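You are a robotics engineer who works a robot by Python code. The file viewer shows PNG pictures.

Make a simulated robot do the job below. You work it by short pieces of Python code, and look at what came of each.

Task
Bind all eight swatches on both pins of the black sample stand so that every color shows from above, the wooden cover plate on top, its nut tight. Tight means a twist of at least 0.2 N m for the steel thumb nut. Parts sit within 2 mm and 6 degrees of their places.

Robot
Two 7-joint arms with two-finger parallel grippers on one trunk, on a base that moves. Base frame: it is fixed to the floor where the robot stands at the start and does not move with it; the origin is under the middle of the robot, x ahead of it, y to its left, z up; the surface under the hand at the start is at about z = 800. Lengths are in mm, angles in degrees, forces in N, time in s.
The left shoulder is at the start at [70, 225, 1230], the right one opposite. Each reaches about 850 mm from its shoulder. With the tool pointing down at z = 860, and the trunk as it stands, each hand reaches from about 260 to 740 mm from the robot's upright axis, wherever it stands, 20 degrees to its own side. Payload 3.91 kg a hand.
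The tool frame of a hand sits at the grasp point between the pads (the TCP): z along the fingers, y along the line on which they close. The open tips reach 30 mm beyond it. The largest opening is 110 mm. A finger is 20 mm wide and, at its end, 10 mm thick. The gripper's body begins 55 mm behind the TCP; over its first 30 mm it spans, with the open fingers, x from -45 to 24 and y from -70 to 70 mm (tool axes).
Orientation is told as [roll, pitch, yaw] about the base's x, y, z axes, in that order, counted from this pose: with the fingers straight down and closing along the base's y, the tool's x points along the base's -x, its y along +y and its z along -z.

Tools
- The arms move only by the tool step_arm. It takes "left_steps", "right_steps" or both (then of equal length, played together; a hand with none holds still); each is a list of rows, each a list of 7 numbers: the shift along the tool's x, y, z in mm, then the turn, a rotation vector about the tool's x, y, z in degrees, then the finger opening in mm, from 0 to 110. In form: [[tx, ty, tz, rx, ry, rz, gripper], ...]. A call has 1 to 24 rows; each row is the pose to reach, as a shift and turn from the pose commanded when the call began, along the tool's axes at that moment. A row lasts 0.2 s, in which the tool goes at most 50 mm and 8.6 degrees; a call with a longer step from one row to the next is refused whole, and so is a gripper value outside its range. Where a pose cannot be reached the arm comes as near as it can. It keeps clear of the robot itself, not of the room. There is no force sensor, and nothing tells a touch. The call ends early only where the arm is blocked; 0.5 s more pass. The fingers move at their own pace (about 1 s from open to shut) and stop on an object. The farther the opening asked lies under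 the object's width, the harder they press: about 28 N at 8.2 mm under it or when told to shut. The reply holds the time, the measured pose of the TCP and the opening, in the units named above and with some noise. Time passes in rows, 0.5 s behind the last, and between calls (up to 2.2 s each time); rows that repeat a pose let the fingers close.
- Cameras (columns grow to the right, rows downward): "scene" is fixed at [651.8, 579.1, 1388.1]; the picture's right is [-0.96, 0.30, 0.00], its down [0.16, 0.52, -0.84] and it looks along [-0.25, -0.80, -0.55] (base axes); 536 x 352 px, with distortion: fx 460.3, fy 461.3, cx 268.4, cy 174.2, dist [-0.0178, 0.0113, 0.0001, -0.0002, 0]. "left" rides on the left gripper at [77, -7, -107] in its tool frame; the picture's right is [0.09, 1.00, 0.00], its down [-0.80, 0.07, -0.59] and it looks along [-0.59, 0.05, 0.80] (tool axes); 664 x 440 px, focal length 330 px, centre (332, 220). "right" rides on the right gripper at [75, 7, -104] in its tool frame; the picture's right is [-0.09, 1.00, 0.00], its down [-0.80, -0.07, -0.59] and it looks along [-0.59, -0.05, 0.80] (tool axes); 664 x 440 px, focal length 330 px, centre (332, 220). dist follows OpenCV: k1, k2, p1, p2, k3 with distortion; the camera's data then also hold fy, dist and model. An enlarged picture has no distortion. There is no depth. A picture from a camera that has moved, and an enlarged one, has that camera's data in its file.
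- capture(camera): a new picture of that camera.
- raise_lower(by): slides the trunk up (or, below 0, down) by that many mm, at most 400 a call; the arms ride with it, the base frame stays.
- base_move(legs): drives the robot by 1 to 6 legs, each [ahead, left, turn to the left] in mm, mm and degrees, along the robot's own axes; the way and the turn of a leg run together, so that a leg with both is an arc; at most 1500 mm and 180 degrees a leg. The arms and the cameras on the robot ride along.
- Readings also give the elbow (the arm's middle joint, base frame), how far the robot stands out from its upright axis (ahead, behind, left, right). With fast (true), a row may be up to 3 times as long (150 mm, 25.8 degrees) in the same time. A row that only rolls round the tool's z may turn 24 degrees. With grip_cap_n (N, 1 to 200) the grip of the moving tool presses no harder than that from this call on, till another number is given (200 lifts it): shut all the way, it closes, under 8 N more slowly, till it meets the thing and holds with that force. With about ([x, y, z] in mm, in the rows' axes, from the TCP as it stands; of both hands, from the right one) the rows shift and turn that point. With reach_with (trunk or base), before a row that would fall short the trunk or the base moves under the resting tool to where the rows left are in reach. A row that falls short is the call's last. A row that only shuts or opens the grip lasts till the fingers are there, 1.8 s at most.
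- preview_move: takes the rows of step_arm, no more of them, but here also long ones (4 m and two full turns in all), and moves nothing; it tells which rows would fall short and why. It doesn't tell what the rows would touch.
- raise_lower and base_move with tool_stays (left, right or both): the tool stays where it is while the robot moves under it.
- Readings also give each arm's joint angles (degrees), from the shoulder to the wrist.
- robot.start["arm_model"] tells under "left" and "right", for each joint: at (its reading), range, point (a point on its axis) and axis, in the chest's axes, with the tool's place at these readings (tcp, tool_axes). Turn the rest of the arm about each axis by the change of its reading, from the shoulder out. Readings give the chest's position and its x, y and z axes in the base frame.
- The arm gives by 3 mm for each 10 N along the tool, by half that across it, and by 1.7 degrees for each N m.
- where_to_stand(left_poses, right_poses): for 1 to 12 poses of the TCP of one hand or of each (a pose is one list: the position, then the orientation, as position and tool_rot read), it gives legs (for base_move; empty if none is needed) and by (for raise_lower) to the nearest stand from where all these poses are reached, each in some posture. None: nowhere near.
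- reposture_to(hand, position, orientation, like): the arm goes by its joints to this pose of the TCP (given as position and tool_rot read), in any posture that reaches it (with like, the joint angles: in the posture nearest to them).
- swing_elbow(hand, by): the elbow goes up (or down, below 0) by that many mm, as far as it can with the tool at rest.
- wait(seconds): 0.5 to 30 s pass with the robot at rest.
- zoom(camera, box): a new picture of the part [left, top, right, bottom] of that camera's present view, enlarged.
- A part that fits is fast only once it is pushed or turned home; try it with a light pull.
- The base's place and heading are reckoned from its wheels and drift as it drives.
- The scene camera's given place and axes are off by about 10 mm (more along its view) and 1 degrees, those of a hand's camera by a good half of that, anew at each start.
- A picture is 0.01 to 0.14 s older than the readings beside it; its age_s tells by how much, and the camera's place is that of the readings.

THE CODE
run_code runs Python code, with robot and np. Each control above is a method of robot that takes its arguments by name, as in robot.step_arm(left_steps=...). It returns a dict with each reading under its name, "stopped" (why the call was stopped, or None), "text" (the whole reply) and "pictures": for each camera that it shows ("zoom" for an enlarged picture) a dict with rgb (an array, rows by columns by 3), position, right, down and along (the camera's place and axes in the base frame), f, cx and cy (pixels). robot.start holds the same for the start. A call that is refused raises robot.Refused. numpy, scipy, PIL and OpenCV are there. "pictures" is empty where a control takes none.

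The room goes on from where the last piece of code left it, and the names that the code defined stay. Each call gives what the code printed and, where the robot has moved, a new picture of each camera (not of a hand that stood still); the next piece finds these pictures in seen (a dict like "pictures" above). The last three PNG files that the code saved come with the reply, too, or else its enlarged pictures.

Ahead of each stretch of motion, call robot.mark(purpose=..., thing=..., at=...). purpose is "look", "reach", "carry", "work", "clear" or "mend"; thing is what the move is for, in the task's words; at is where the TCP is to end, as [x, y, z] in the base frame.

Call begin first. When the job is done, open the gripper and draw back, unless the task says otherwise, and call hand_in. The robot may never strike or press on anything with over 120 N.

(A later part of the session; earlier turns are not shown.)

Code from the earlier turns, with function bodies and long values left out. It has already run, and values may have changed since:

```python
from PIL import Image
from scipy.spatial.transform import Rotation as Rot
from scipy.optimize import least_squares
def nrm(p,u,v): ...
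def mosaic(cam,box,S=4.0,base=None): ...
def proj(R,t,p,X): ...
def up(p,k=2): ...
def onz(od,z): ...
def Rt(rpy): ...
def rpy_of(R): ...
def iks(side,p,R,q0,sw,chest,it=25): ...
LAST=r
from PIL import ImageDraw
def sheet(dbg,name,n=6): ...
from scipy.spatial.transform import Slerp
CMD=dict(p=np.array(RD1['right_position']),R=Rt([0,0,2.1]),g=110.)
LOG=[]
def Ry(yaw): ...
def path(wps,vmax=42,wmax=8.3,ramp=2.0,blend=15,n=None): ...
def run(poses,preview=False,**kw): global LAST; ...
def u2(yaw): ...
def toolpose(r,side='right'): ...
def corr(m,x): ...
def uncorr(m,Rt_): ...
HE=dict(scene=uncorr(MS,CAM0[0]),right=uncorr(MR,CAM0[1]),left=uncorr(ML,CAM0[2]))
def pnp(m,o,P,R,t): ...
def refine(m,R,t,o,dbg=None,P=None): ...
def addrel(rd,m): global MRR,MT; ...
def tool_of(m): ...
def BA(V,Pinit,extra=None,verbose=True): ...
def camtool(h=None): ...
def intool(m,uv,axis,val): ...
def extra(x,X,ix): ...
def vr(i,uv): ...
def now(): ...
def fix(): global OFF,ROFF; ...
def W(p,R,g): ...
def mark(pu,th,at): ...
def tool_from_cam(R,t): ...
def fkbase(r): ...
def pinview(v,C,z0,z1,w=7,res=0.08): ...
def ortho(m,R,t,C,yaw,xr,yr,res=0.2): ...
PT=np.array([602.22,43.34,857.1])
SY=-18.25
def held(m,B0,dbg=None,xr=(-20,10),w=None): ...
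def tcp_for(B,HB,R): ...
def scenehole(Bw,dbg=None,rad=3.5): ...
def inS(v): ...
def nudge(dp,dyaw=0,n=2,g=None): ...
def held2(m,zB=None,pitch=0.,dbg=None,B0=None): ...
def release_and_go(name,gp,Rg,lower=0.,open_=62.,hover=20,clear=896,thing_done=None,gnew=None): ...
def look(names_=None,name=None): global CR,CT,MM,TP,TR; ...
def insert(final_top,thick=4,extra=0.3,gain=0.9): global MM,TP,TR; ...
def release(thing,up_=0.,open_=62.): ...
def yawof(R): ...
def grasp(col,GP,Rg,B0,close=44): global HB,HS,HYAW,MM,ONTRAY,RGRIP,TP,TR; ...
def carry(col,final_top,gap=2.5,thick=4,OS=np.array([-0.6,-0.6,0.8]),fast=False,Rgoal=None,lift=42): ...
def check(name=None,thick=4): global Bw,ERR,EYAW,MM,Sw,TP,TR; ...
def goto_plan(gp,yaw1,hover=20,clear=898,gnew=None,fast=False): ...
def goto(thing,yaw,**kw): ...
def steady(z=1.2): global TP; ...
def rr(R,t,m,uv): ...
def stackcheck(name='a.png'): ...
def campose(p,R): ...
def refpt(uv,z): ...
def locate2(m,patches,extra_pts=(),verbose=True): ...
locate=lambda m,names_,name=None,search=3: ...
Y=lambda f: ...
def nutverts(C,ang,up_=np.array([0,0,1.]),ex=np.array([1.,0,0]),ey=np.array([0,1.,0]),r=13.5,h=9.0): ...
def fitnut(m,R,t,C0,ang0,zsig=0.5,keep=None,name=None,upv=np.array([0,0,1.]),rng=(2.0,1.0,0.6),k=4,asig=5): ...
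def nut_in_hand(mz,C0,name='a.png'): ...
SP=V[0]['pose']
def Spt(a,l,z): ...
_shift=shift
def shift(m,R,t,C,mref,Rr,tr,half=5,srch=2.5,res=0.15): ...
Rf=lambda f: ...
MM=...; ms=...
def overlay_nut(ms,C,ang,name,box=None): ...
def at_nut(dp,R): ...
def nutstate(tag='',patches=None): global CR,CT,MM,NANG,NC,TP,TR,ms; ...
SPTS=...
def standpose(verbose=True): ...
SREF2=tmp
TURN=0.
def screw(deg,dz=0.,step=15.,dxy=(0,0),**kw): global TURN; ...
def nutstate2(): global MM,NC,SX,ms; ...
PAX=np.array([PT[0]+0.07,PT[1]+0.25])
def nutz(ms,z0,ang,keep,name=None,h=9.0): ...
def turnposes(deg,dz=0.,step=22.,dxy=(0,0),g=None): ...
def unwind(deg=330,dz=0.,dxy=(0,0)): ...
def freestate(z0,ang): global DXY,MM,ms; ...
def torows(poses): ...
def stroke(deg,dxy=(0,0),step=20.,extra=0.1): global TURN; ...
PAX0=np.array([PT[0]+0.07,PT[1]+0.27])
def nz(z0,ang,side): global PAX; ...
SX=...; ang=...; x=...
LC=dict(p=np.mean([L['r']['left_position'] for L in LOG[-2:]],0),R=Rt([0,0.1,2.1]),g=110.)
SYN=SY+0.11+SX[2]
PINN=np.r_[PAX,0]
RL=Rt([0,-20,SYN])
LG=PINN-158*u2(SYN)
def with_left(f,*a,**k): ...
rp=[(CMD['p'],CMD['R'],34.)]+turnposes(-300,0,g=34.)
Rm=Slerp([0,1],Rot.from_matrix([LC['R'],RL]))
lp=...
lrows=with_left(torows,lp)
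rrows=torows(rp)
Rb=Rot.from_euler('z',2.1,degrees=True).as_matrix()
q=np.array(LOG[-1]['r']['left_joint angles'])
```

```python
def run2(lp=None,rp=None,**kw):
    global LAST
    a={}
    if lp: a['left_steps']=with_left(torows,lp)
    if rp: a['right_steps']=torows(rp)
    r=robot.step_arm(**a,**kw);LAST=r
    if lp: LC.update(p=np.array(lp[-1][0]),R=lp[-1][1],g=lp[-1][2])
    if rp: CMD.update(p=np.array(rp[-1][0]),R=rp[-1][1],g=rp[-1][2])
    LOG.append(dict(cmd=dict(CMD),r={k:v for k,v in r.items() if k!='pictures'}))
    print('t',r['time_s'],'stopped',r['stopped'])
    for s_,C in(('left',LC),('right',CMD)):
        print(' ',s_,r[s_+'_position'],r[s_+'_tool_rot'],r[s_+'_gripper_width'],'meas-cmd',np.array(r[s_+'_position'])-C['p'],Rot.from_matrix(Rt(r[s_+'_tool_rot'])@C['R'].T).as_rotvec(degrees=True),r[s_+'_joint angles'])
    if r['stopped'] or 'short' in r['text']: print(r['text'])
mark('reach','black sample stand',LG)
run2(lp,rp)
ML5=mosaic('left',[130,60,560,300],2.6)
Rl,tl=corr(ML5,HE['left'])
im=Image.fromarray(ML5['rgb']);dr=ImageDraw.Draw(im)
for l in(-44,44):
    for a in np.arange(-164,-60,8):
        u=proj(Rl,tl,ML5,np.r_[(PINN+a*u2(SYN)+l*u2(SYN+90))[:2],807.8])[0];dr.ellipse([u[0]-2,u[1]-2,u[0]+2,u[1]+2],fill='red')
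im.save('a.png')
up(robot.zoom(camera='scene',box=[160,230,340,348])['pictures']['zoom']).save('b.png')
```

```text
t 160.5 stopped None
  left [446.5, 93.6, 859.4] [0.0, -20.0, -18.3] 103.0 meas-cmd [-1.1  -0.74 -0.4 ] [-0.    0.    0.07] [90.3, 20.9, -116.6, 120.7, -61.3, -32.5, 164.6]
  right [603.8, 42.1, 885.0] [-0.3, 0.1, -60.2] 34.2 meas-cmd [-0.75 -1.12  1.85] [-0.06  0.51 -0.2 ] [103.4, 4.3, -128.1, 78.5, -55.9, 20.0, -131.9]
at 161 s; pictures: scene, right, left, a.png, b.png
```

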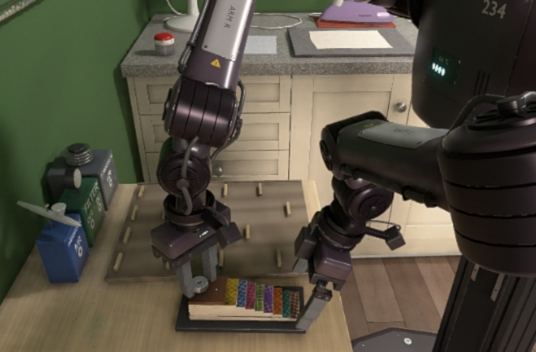

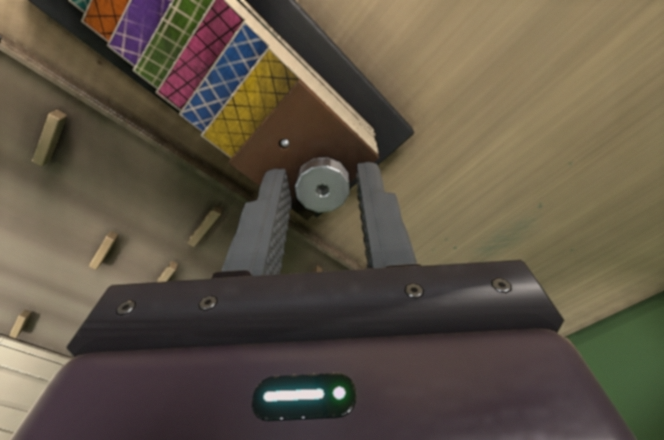

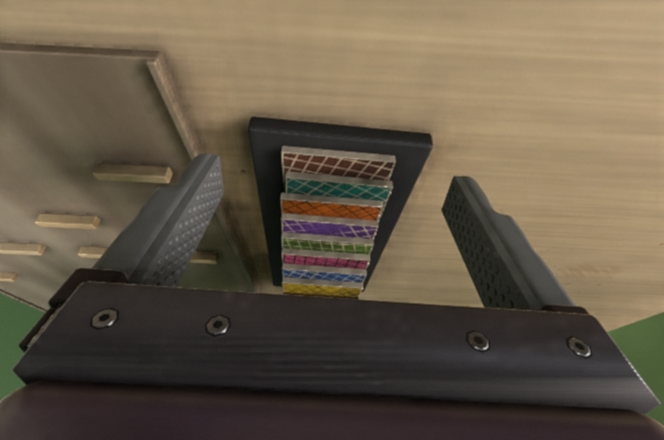

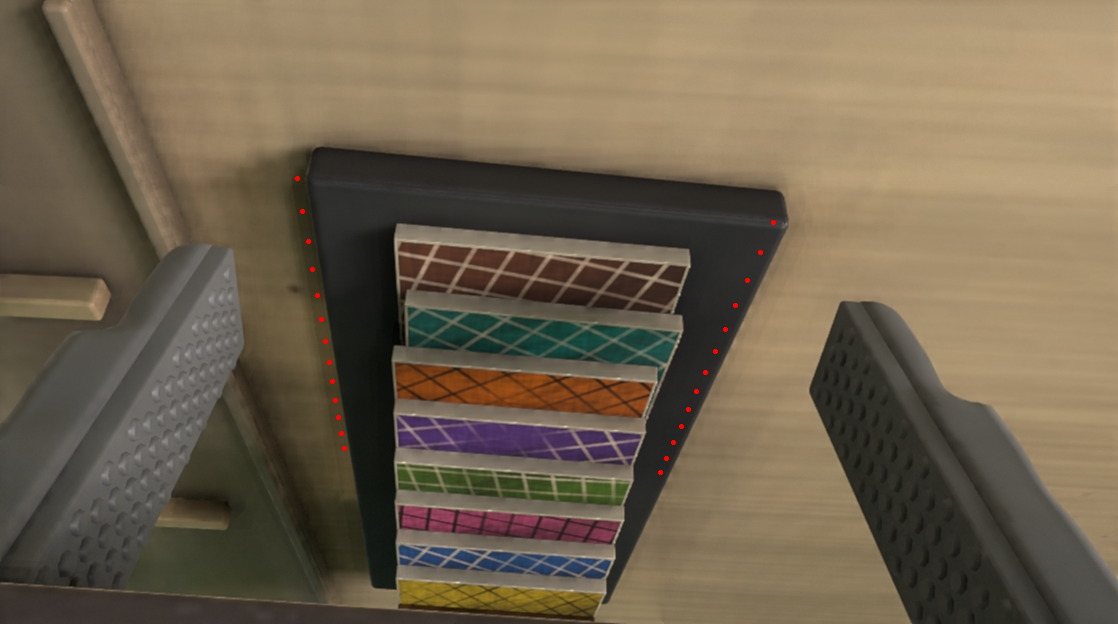

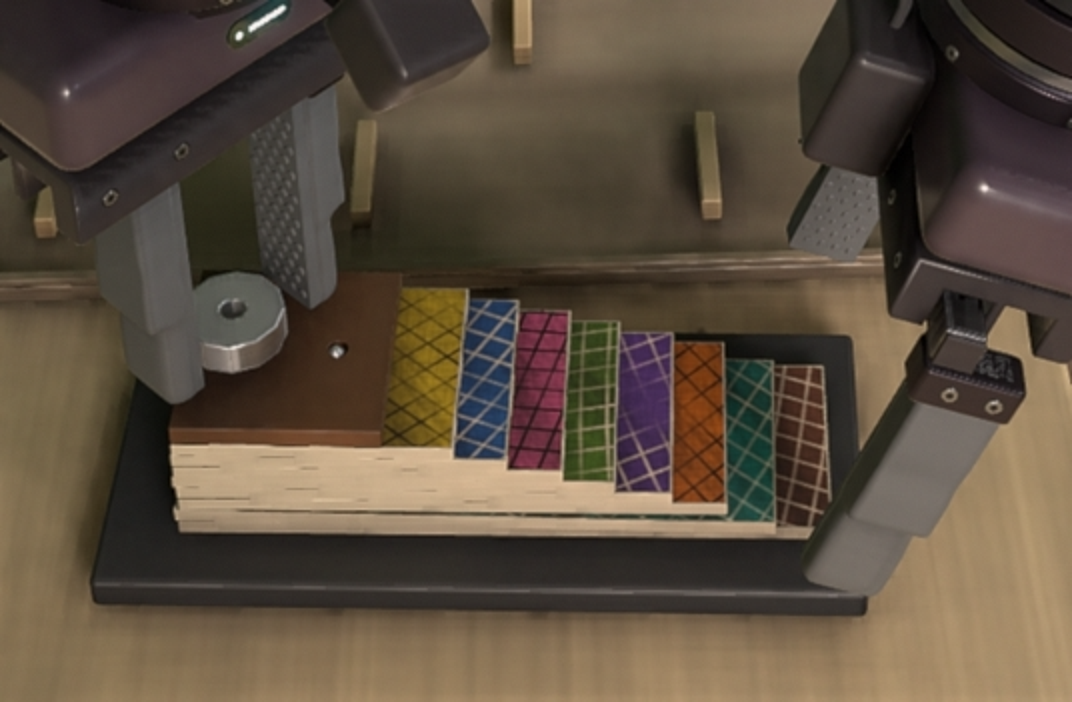

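```python
def lray(uv): d=Rl@np.r_[nrm(ML5,*uv),1];return d/np.linalg.norm(d)
Rtl=Rt(LAST['left_tool_rot']);zt=Rtl[:,2]
ds=[lray(u) for u in[(233,250),(244,343),(841,303),(810,391)]]
Q=np.array([d/(d@zt) for d in ds]);k=104.2/((Q[2:].mean(0)-Q[:2].mean(0))@Rtl[:,1]);Q=tl+k*Q
rel=lambda X:np.array([(X-PINN)@u2(SYN),(X-PINN)@u2(SYN+90),X[2]])
print('tips',np.array([rel(q) for q in Q]),'mid',rel(Q.mean(0)))
E=np.array([rel(onz((tl,lray(u)),807.3)) for u in[(308,181),(371,585),(788,224),(612,597)]]);print('stand edges',E,'width',E[2,1]-E[0,1])
print('reading',rel(np.array(LAST['left_position'])+30*zt))
```

```text
tips [[-165.1   -50.99  827.3 ]
 [-147.83  -51.02  833.59]
 [-165.09   53.12  827.35]
 [-147.42   53.27  833.78]] mid [-156.36    1.09  830.51]
stand edges [[-163.23  -42.24  807.3 ]
 [  32.58  -42.95  807.3 ]
 [-163.46   46.99  807.3 ]
 [  28.58   47.13  807.3 ]] width 89.22695972151169
reading [-153.83   -1.    831.21]
at 161 s; pictures: none, as the robot has not moved
```

```python
dp=8*u2(SYN)+1.2*u2(SYN+90)+[0,0,-25.6]
lp=[(LC['p']+np.r_[dp[:2]*min(1,f*1.3),dp[2]*f],LC['R'],102.) for f in(0.15,0.45,0.75,0.93,1.0)];lp+=[lp[-1][:2]+(74.,)]
run2(lp)
_sp=standpose
def standpose():
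    m=mosaic('scene',[170,268,312,340],5);X=[];D=[]
    for C in SPTS:
        d,s_=_shift(m,*SP,C,SREF2,*SP,5,3.5,0.15)
        if d is not None and s_>0.9: X.append(C-PT);D.append(d)
    X=np.array(X);D=np.array(D)
    s=least_squares(lambda x:(D[:,:2]-x[:2]-np.radians(x[2])*np.c_[-X[:,1],X[:,0]]).ravel(),np.zeros(3),loss='soft_l1',f_scale=0.1)
    print('stack shift at pin',s.x[:2],'turn %.2f'%s.x[2],'n',len(X),'res %.2f'%s.fun.std());return s.x,m
SX,m_=standpose();Image.fromarray(m_['rgb']).save('c.png')
h=freestate(860.3,15);x=nz(860.3,15,'R')
```

```text
t 162.4 stopped None
  left [453.1, 93.1, 833.0] [0.0, -20.0, -18.3] 89.9 meas-cmd [-2.47  0.14 -1.2 ] [-0.    0.    0.07] [87.3, 20.5, -118.4, 116.5, -57.4, -34.2, 159.9]
  right [603.9, 42.1, 885.0] [-0.3, 0.1, -60.3] 34.2 meas-cmd [-0.65 -1.12  1.85] [-0.06  0.51 -0.3 ] [103.4, 4.4, -128.1, 78.5, -55.9, 20.0, -131.9]
stack shift at pin [ 0.25 -0.74] turn -0.19 n 13 res 0.01
nut [ -0.32   0.18 -24.26  16.06] med res 0.03
nut in tool [-0.32 -0.18 24.26] angle 16.06 shift wanted [ 0.04 -0.17]
nut top z 860.31 gap 0.41 side -0.03 angle mod 30 15.5 n 29 res 0.01
at 162 s; pictures: scene, left, c.png, b.png, a.png
```

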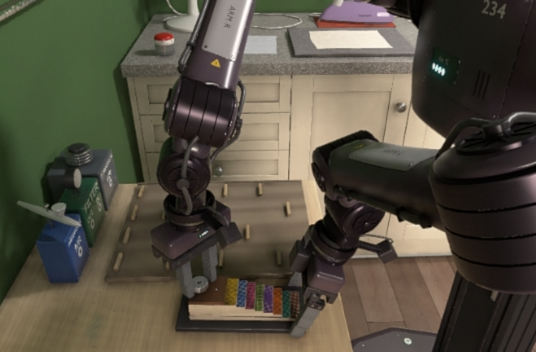

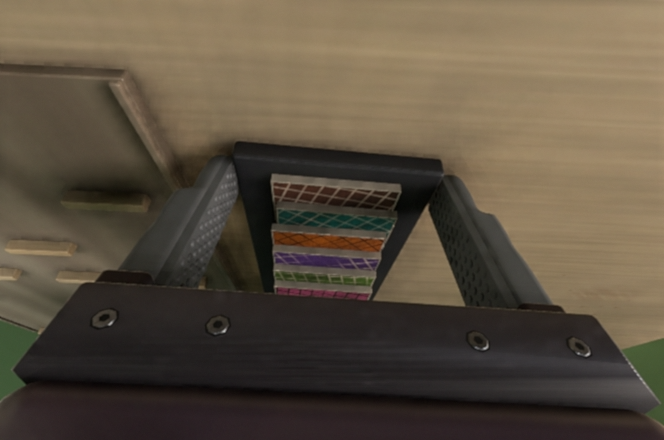

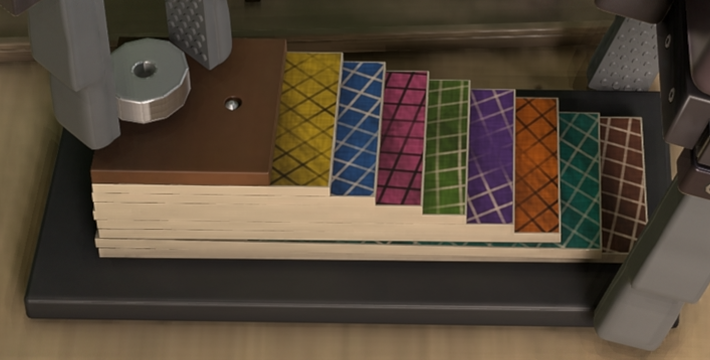

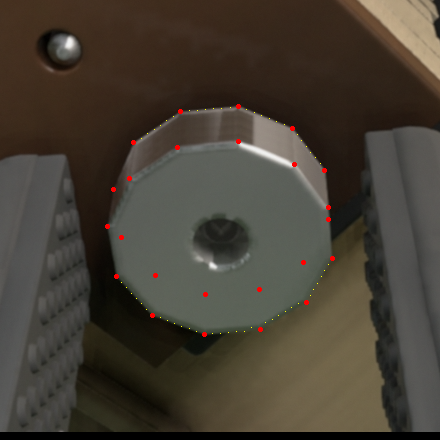

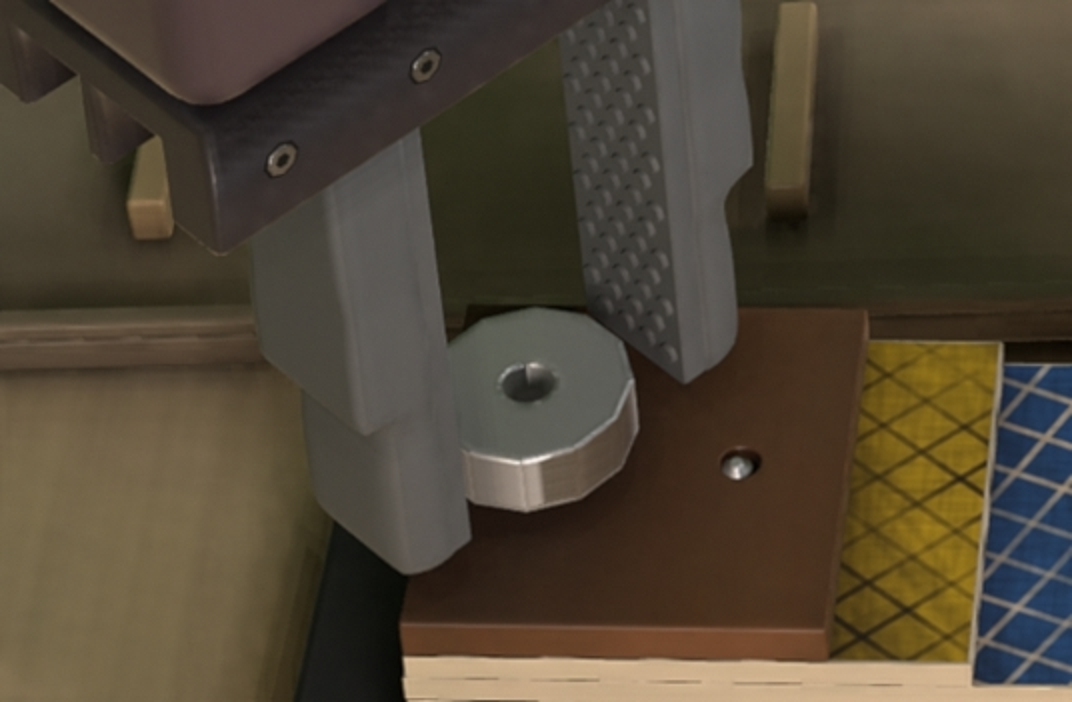

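```python
mark('work','steel thumb nut',[PT[0],PT[1],884])
def tightstate():
    global MM,ms,SX
    MM=robot.zoom(camera='right',box=[245,130,405,236])['pictures']['zoom']
    TP,TR=tool_of(MM);h,an=nut_in_hand(MM,[-0.4,-0.15,24.2],None)
    yl=Rot.from_matrix(Rt(LAST['right_tool_rot'])@CMD['R'].T).as_rotvec(degrees=True)[2];yl2=Rot.from_matrix(TR@CMD['R'].T).as_rotvec(degrees=True)[2]
    print('turned',TURN,'nut in hand',h,'angle %.2f'%an,'wrist lag %.2f %.2f'%(yl,yl2),'width',LAST['right_gripper_width'])
    ms=robot.zoom(camera='scene',box=[155,250,244.3,308.6])['pictures']['zoom'];up(ms).save('a.png');up(MM).save('b.png')
    SX,_=standpose();return yawof(TR)+an
if stroke(120,step=15): ang=tightstate();x=nz(860.0,ang,'L')
```

```text
10 rows: every row is in reach
rows 10 t 165.4 stopped None | pos [602.7, 43.5, 883.5] rot [0.0, -0.4, -179.9] w 25.6
   meas-cmd [-1.85  0.28  0.79] [-0.   0.6  0.1] q [91.5, 9.6, -110.3, 73.9, -71.1, 7.0, -22.8] chest [85.3, 52.9, 1237.4]
nut [ -0.31   0.12 -23.68  16.08] med res 0.00
turned 1440.0 nut in hand [-0.31 -0.12 23.68] angle 16.08 wrist lag 0.10 0.12 width 25.6
stack shift at pin [ 0.06 -0.54] turn -0.08 n 13 res 0.02
nut top z 860.11 gap 0.21 side 0.08 angle mod 30 16.5 n 23 res 0.01
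at 165 s; pictures: scene, right, a.png, b.png
```

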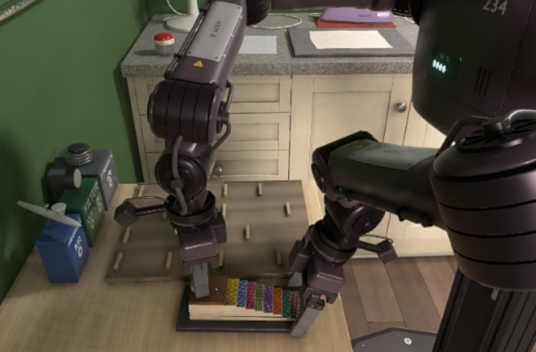

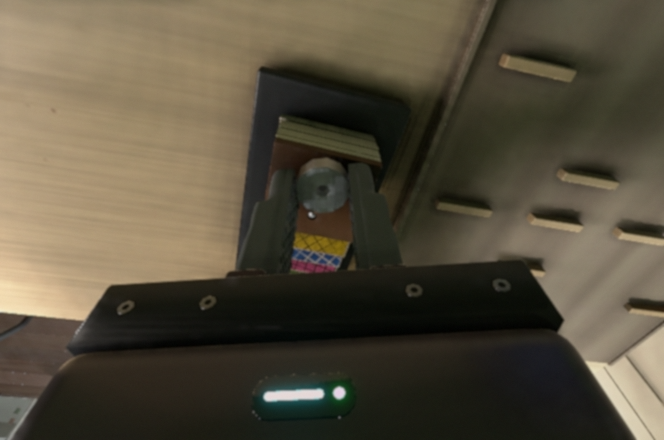

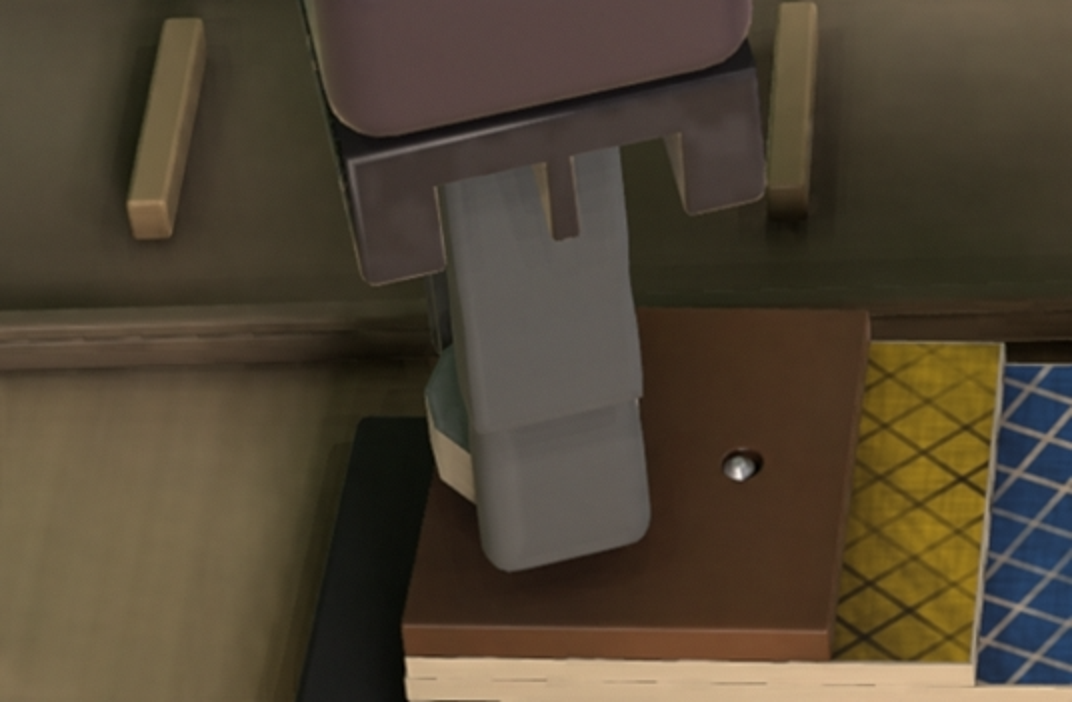

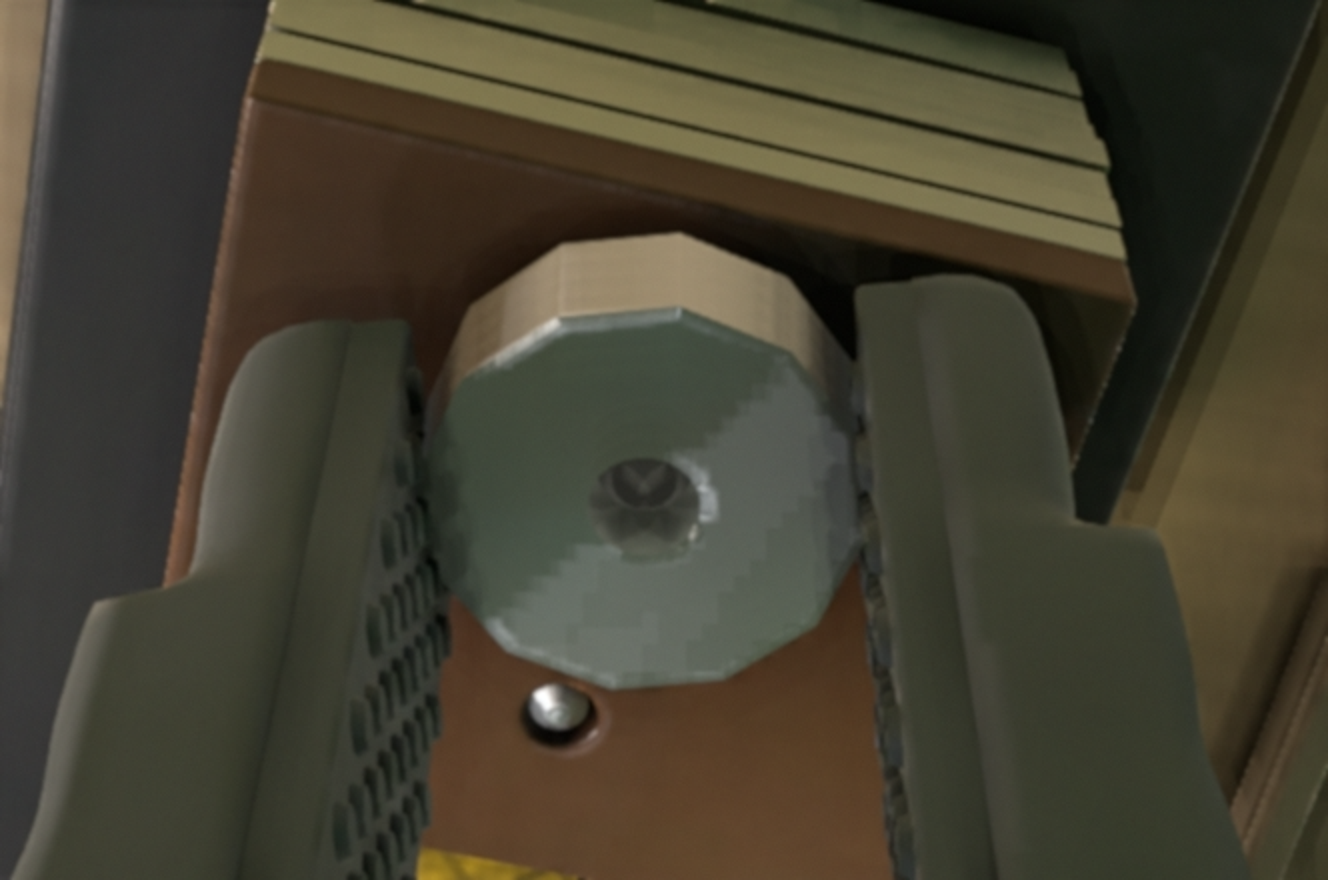

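```python
def more(deg,step=6,**kw):
    global TURN
    run(turnposes(deg,deg/360,step=step),**kw);TURN+=deg
    return tightstate()
ang=more(22);x=nz(860.05,ang,'L')
```

```text
rows 5 t 166.9 stopped None | pos [602.9, 43.4, 883.4] rot [0.2, 0.0, 158.2] w 25.6
   meas-cmd [-1.65  0.18  0.75] [-0.19  0.27  0.2 ] q [91.3, 9.7, -109.7, 74.0, -71.6, 6.3, -1.0] chest [84.8, 51.8, 1236.7]
nut [ -0.56   0.14 -23.63  17.93] med res 0.00
turned 1462.0 nut in hand [-0.56 -0.14 23.63] angle 17.93 wrist lag 0.20 0.15 width 25.6
stack shift at pin [ 0.09 -0.73] turn -0.13 n 13 res 0.03
nut top z 858.90 gap -1.00 side 0.37 angle mod 30 26.4 n 24 res 0.18
at 167 s; pictures: scene, right, a.png, b.png
```

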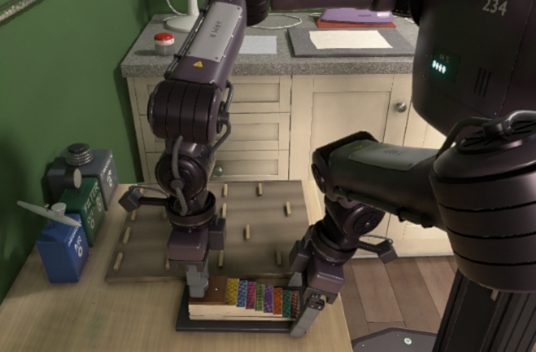

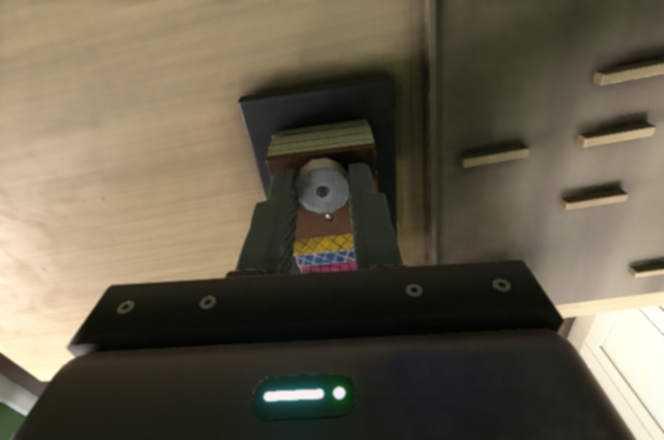

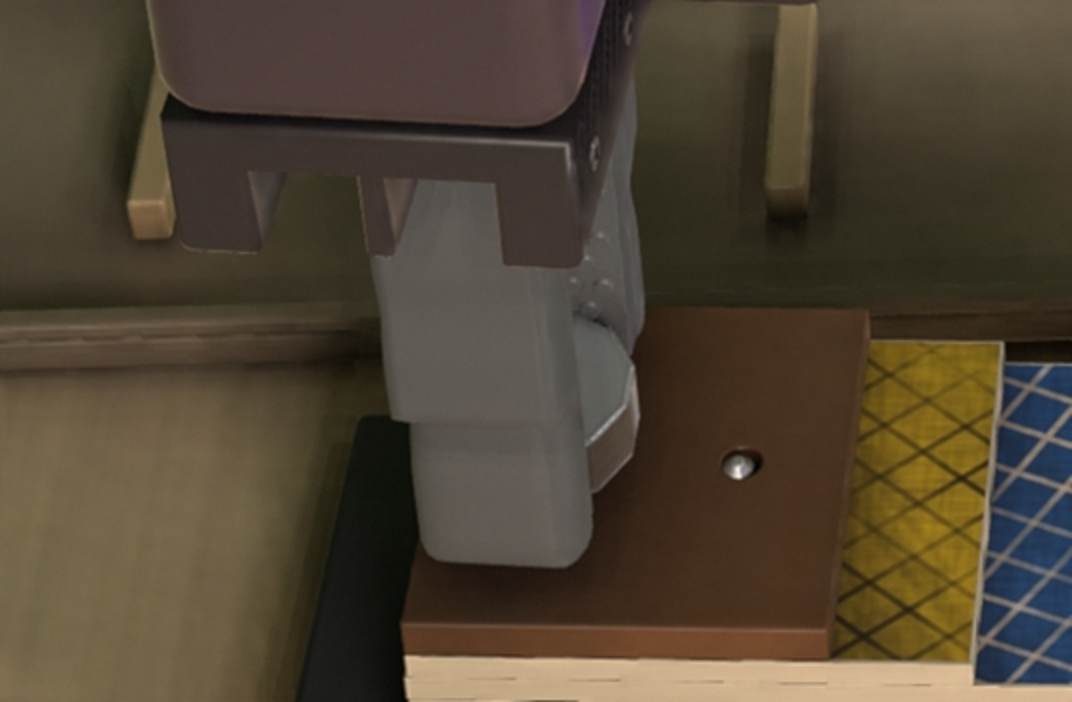

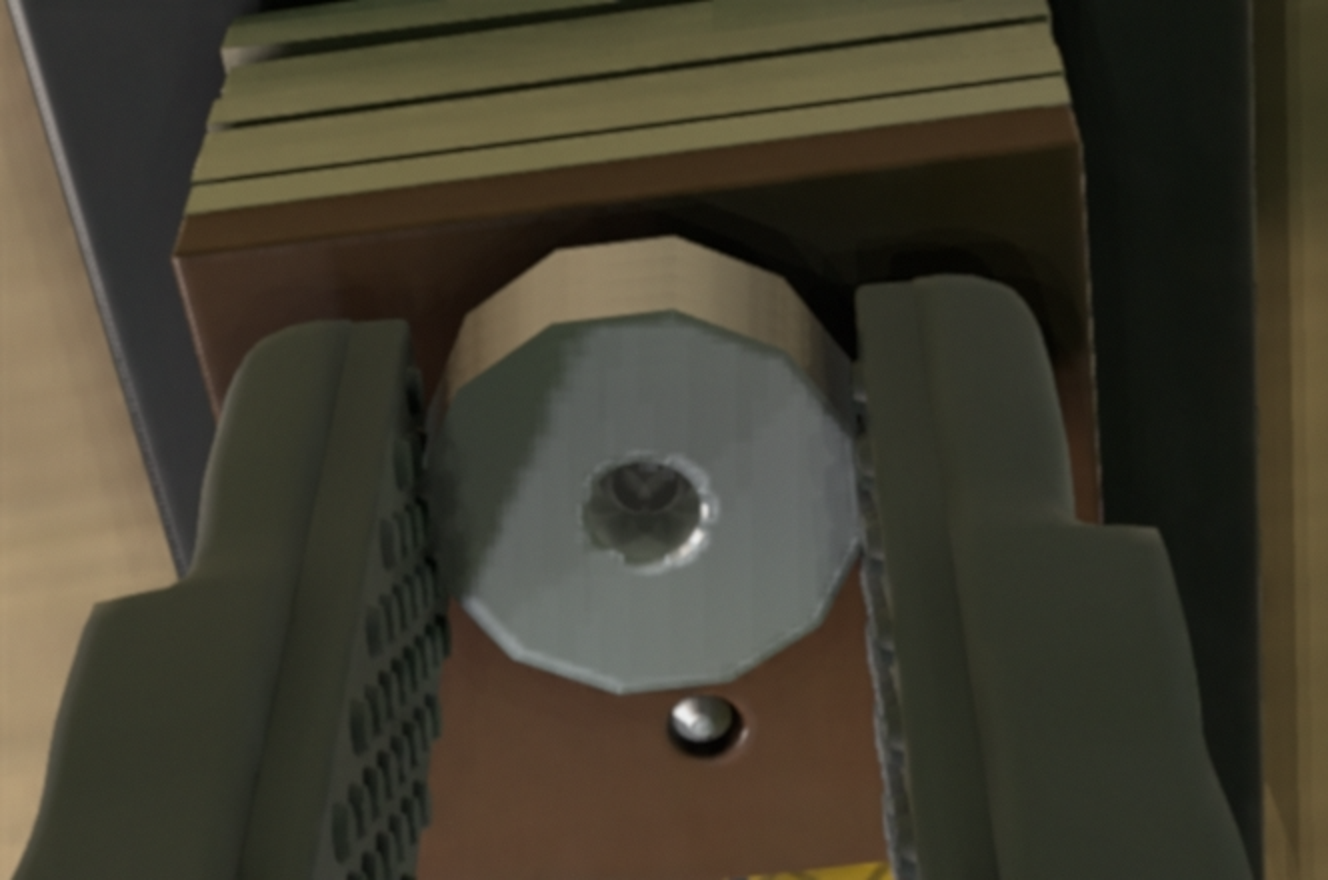

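```python
ang=more(22);print('nut angle',ang%30);x=nz(860.0,ang,'R')
```

```text
rows 5 t 168.6 stopped None | pos [604.1, 42.0, 883.9] rot [0.1, 0.1, 136.0] w 25.7
   meas-cmd [-0.45 -1.22  1.31] [-0.14  0.2  -0.  ] q [91.0, 9.9, -109.0, 73.8, -72.1, 5.9, 20.7] chest [86.0, 53.0, 1236.9]
nut [ -2.03   0.17 -23.46   5.06] med res 0.02
turned 1484.0 nut in hand [-2.03 -0.17 23.46] angle 5.06 wrist lag -0.00 -0.06 width 25.7
stack shift at pin [-0.32 -0.77] turn 0.05 n 13 res 0.02
nut angle 20.998223482686683
nut top z 860.07 gap 0.17 side -0.02 angle mod 30 21.0 n 28 res 0.01
at 169 s; pictures: scene, right, a.png, b.png
```

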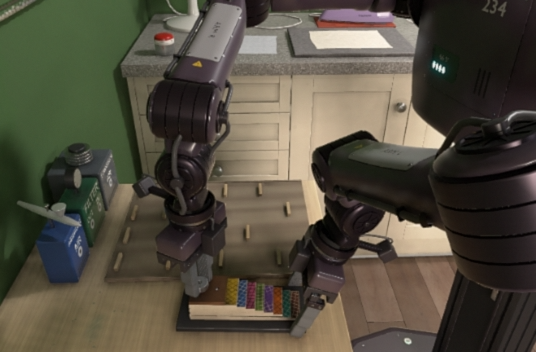

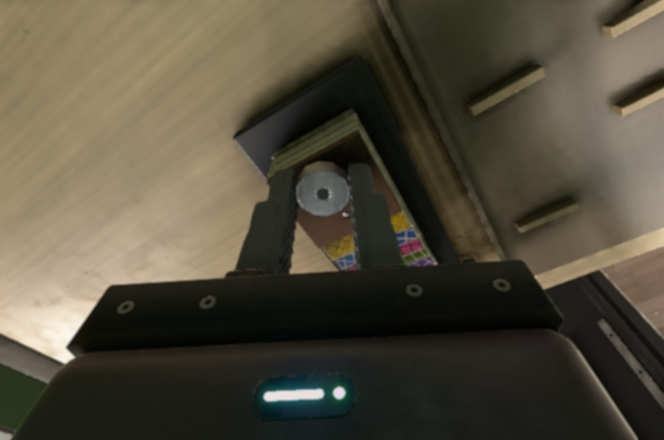

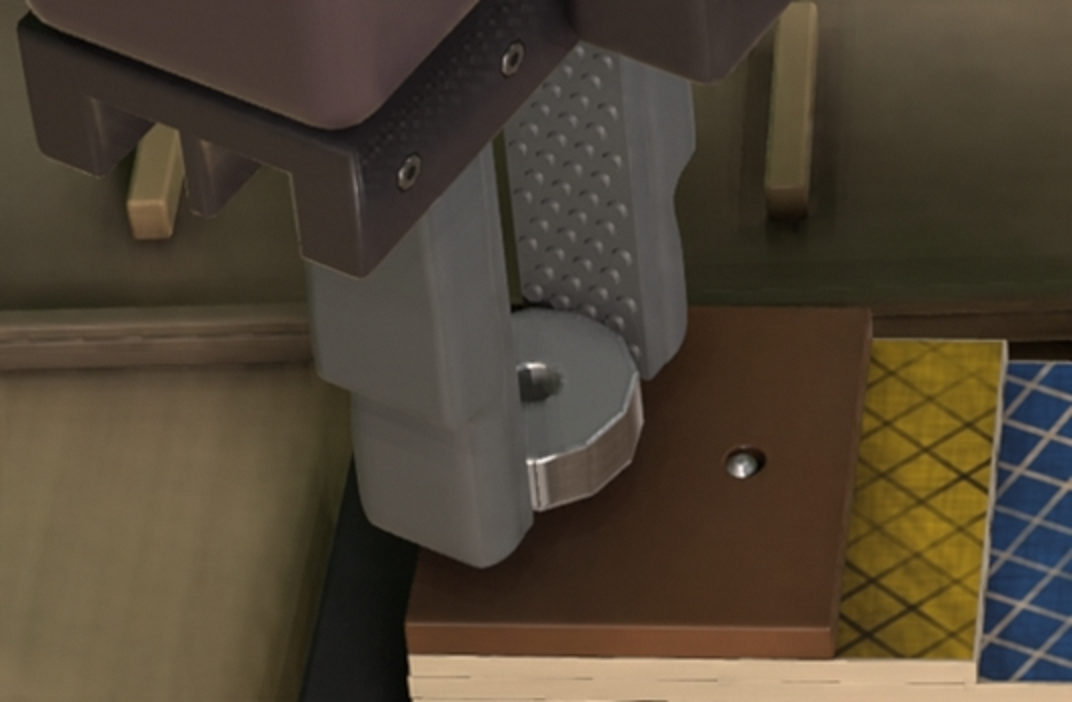

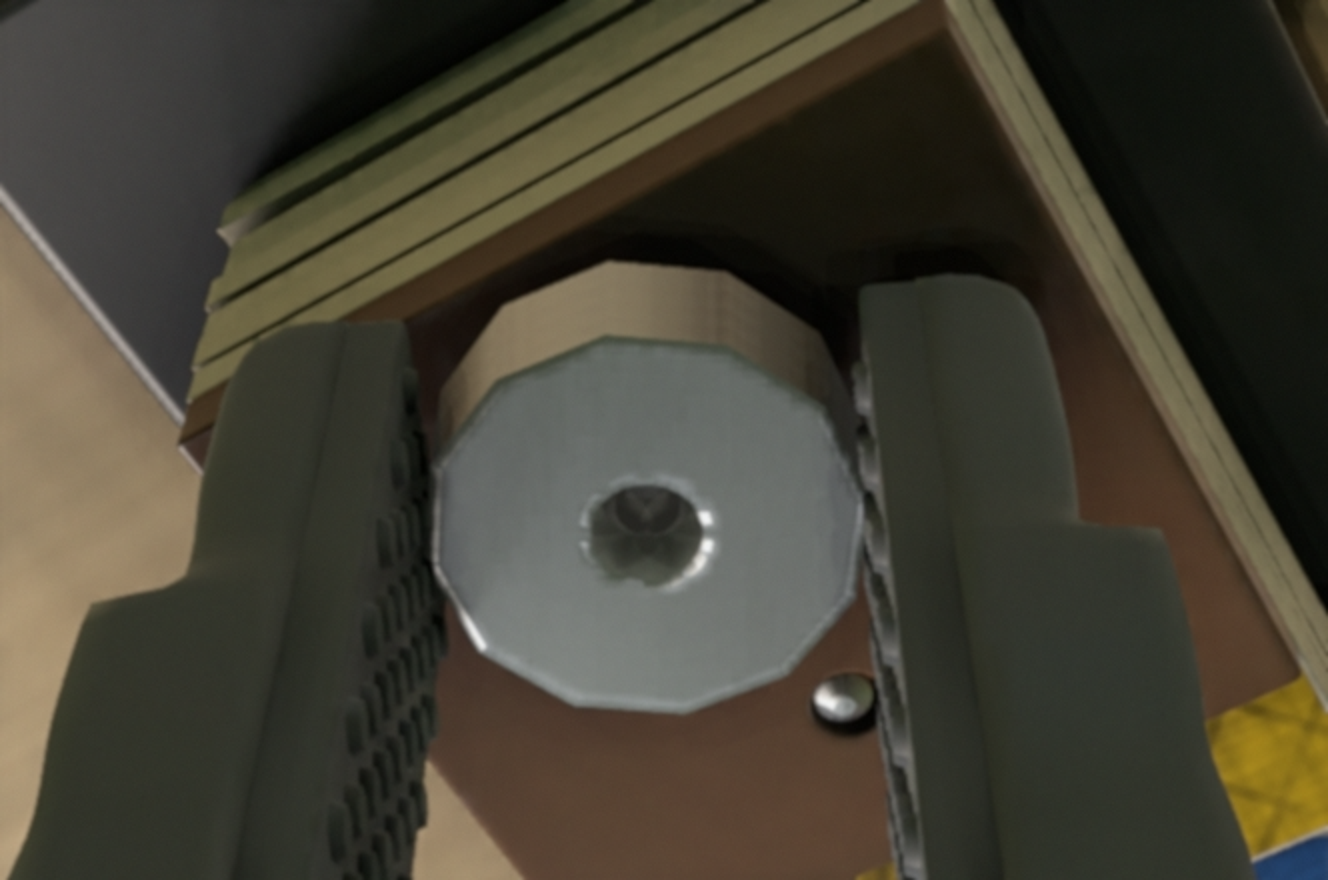

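```python
YL=[]
def widepic():
    m=mosaic('right',[0,0,664,260],1.6);YL.append(dict(m=m,cmd=dict(CMD),turn=TURN,r=LOG[-1]['r']));return m
widepic()
ang=more(16,step=5);print('nut angle',ang%30);x=nz(860.05,ang,'R');m=widepic()
```

```text
rows 5 t 169.9 stopped None | pos [603.8, 42.7, 882.8] rot [-0.1, 0.1, 120.6] w 25.5
   meas-cmd [-0.75 -0.52  0.25] [-0.04  0.06  0.6 ] q [90.8, 9.8, -109.1, 73.8, -71.9, 5.6, 36.4] chest [84.9, 52.3, 1237.3]
nut [ -1.36   0.15 -22.94  19.05] med res 0.01
turned 1500.0 nut in hand [-1.36 -0.15 22.94] angle 19.05 wrist lag 0.60 0.68 width 25.5
stack shift at pin [-0.32 -0.01] turn 0.08 n 13 res 0.03
nut angle 19.731160455788597
nut top z 860.10 gap 0.20 side -0.02 angle mod 30 19.9 n 29 res 0.01
at 170 s; pictures: scene, right, a.png, b.png
```

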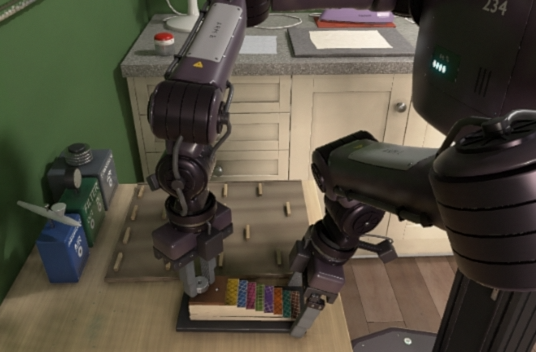

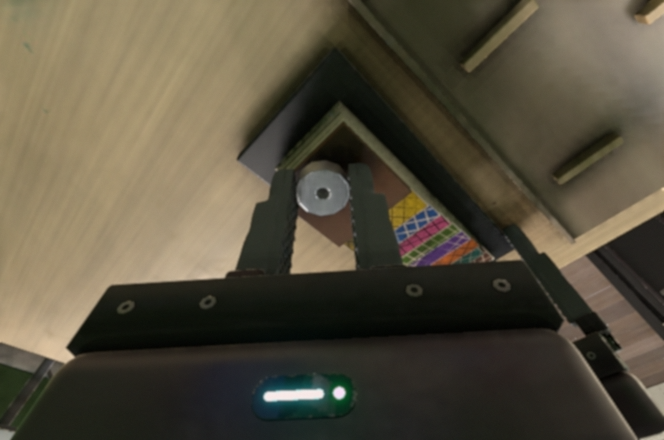

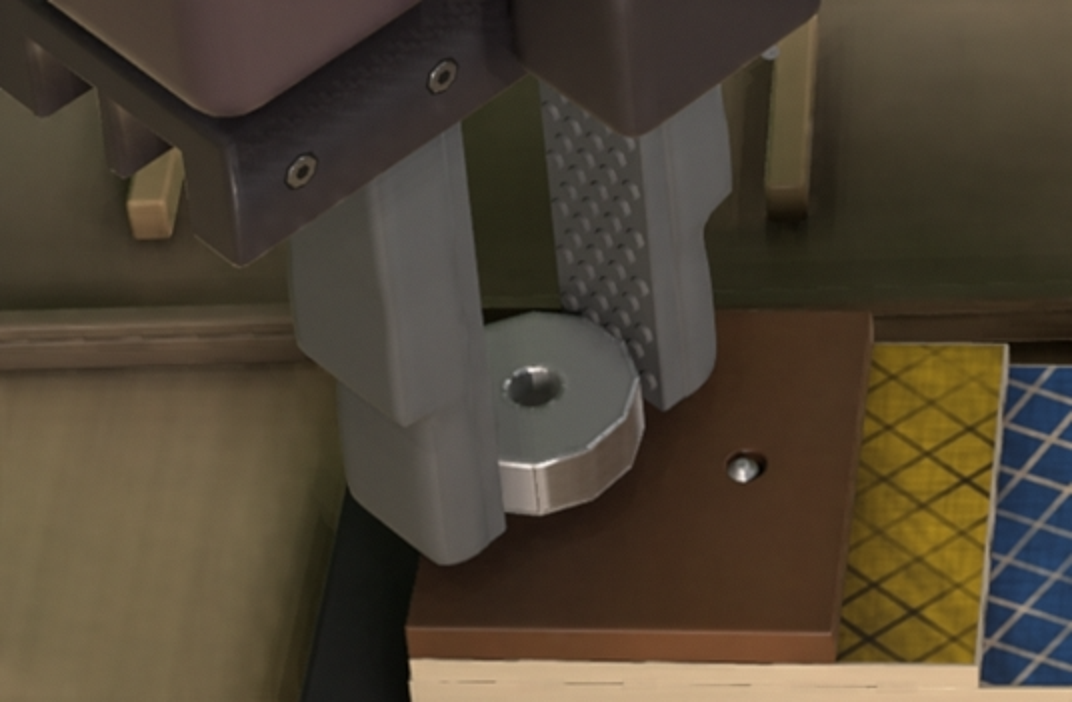

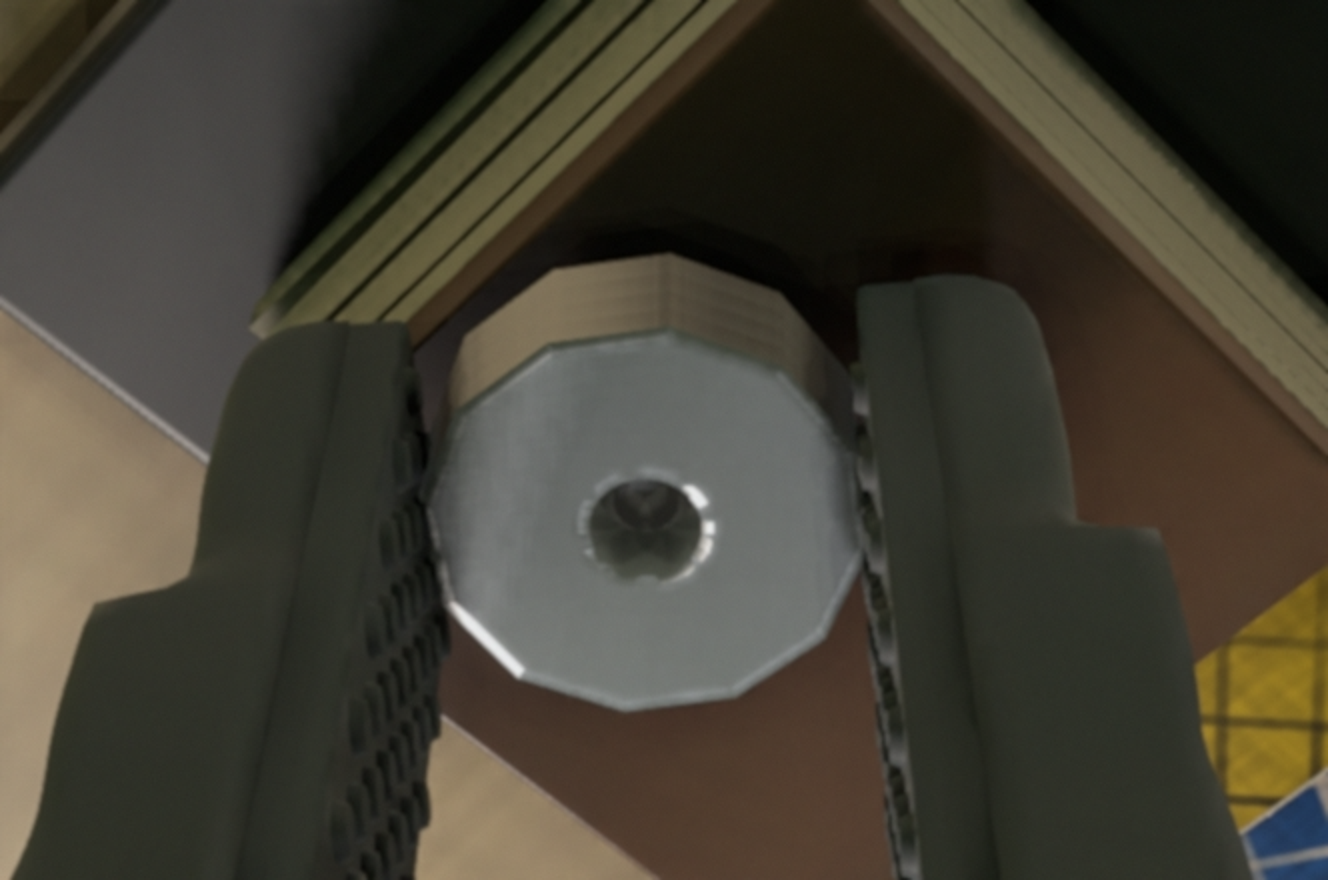

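```python
mark('clear','steel thumb nut',[590,10,985])
run([(CMD['p'],CMD['R'],50.)])
m2=widepic()
def rotbetween(ma,mb):
    R,t=corr(ma,HE['right']);X=[];D=[]
    for v in range(40,380,60):
        for u in range(40,1040,60):
            if 330<u<870 and v>40: continue
            C=onz((t,R@np.r_[nrm(ma,u,v),1]),797.8 if u<400 else 803.7)
            d,s_=_shift(mb,R,t,C,ma,R,t,12,5,0.3)
            if d is not None and s_>0.75: X.append(C-PT);D.append(d)
    X=np.array(X);D=np.array(D);T=t-PT
    def f(x): return (D[:,:2]-x[:2]-np.radians(x[2])*np.c_[-X[:,1],X[:,0]]-x[3]*X[:,:2]).ravel()
    s=least_squares(f,np.zeros(4),loss='soft_l1',f_scale=0.1);print('scene turned in the hand camera by %.2f deg'%s.x[2],'n',len(X),'res %.2f'%np.median(np.abs(s.fun)))
rotbetween(YL[-2]['m'],m2)
ms=robot.zoom(camera='scene',box=[155,250,244.3,308.6])['pictures']['zoom'];up(ms).save('a.png');SX,_=standpose();x=nz(860.1,20,'R')
```

```text
rows 1 t 170.9 stopped None | pos [603.7, 44.4, 880.7] rot [0.0, 0.0, 119.9] w 50.6
   meas-cmd [-0.85  1.18 -1.85] [ 0.   0.2 -0.1] q [90.7, 9.7, -109.0, 73.6, -71.9, 5.6, 36.9] chest [85.2, 52.7, 1237.3]
scene turned in the hand camera by 0.79 deg n 53 res 0.15
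stack shift at pin [-0.42  0.19] turn 0.11 n 13 res 0.03
nut top z 860.08 gap 0.18 side -0.03 angle mod 30 20.1 n 29 res 0.01
at 171 s; pictures: scene, right, a.png
```

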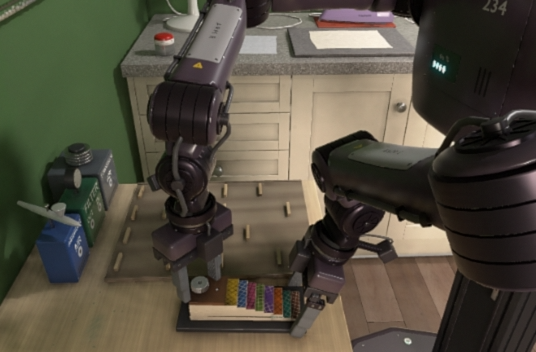

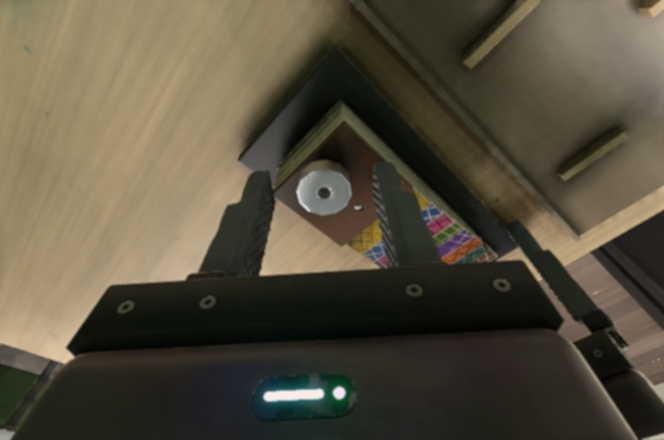

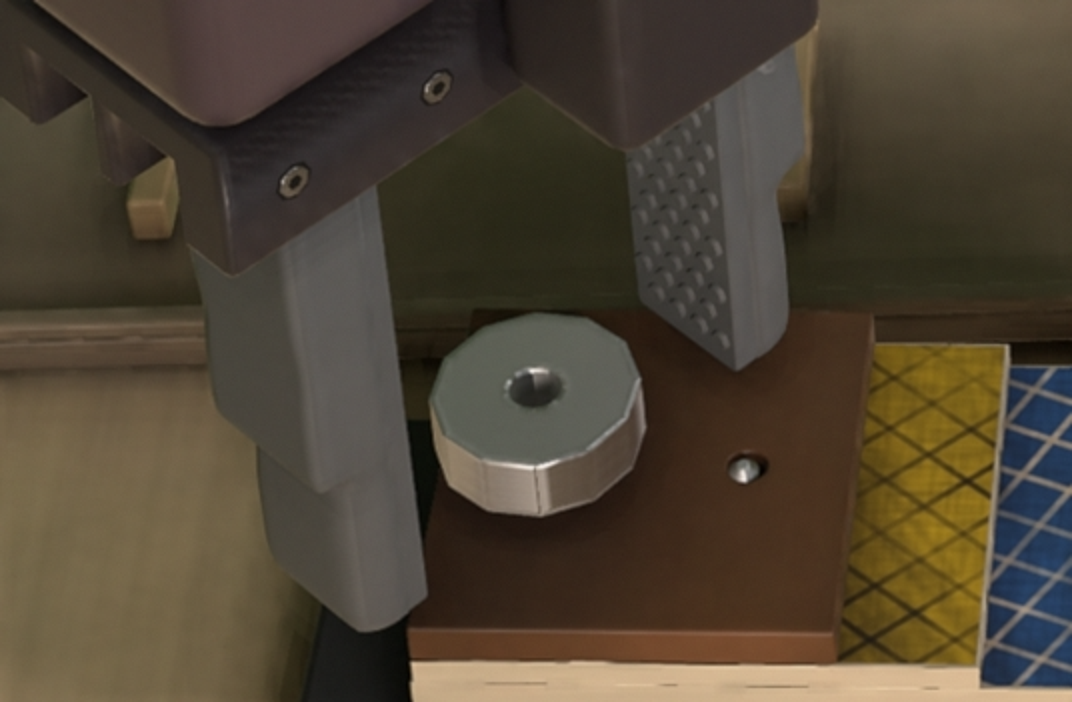

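```python
mark('clear','black sample stand',LC['p']+[-25,45,150])
rp=path([(CMD['p']+[0,0,40],CMD['R'],60.),(CMD['p']+[-15,-55,125],CMD['R'],110.)],n=9,ramp=3,blend=8)
lp=[(LC['p'],LC['R'],104.)]*3
lp+=with_left(path,[(LC['p']+[-8,3,45],LC['R'],104.),(LC['p']+[-25,45,150],LC['R'],110.)],n=8,ramp=2.5,blend=8)
lp=[(p,R,max(g,104.)) for p,R,g in lp]
rp+=[rp[-1]]*(len(lp)-len(rp))
t=robot.preview_move(left_steps=with_left(torows,lp),right_steps=torows(rp))['text'];print(t)
if 'every row is in reach' in t:
    run2(lp,rp)
    SX,_=standpose();PAX=PAX0+SX[:2]
    ms=robot.zoom(camera='scene',box=[155,250,244.3,308.6])['pictures']['zoom'];x=nutz(ms,860.1,20,lambda q:True)
    mS=stackcheck('a.png');mF=mosaic('scene',[165,255,320,345],5);Image.fromarray(mF['rgb']).resize((1550,900),Image.BICUBIC).save('b.png')
    up(robot.zoom(camera='right',box=[60,0,560,280])['pictures']['zoom']).save('c.png')
```

```text
every row is in reach
t 173.6 stopped None
  left [428.6, 138.2, 984.1] [0.2, -20.2, -18.4] 108.6 meas-cmd [-1.97  0.24 -0.1 ] [ 0.12 -0.25  0.03] [105.9, 33.6, -103.6, 139.0, -75.1, -15.1, 173.7]
  right [589.7, -10.2, 1006.3] [-0.3, 0.0, 120.0] 108.1 meas-cmd [ 0.15  1.58 -1.25] [ 0.15 -0.06  0.  ] [113.8, 20.1, -115.4, 92.2, -72.1, 21.2, 42.7]
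stack shift at pin [-0.44  0.18] turn 0.08 n 14 res 0.02
nut top z 860.12 gap 0.22 side 0.03 angle mod 30 20.3 n 112 res 0.04
brown edges at its free end 30.6 -28.9
teal edges at its free end 28.7 -26.9
orange edges at its free end 30.0 -29.4
purple edges at its free end 26.5 -29.0
green edges at its free end 26.6 -29.0
pink edges at its free end 26.8 -28.0
blue edges at its free end 27.1 -28.5
yellow edges at its free end 27.1 -28.3
at 174 s; pictures: scene, right, left, a.png, b.png, c.png
```

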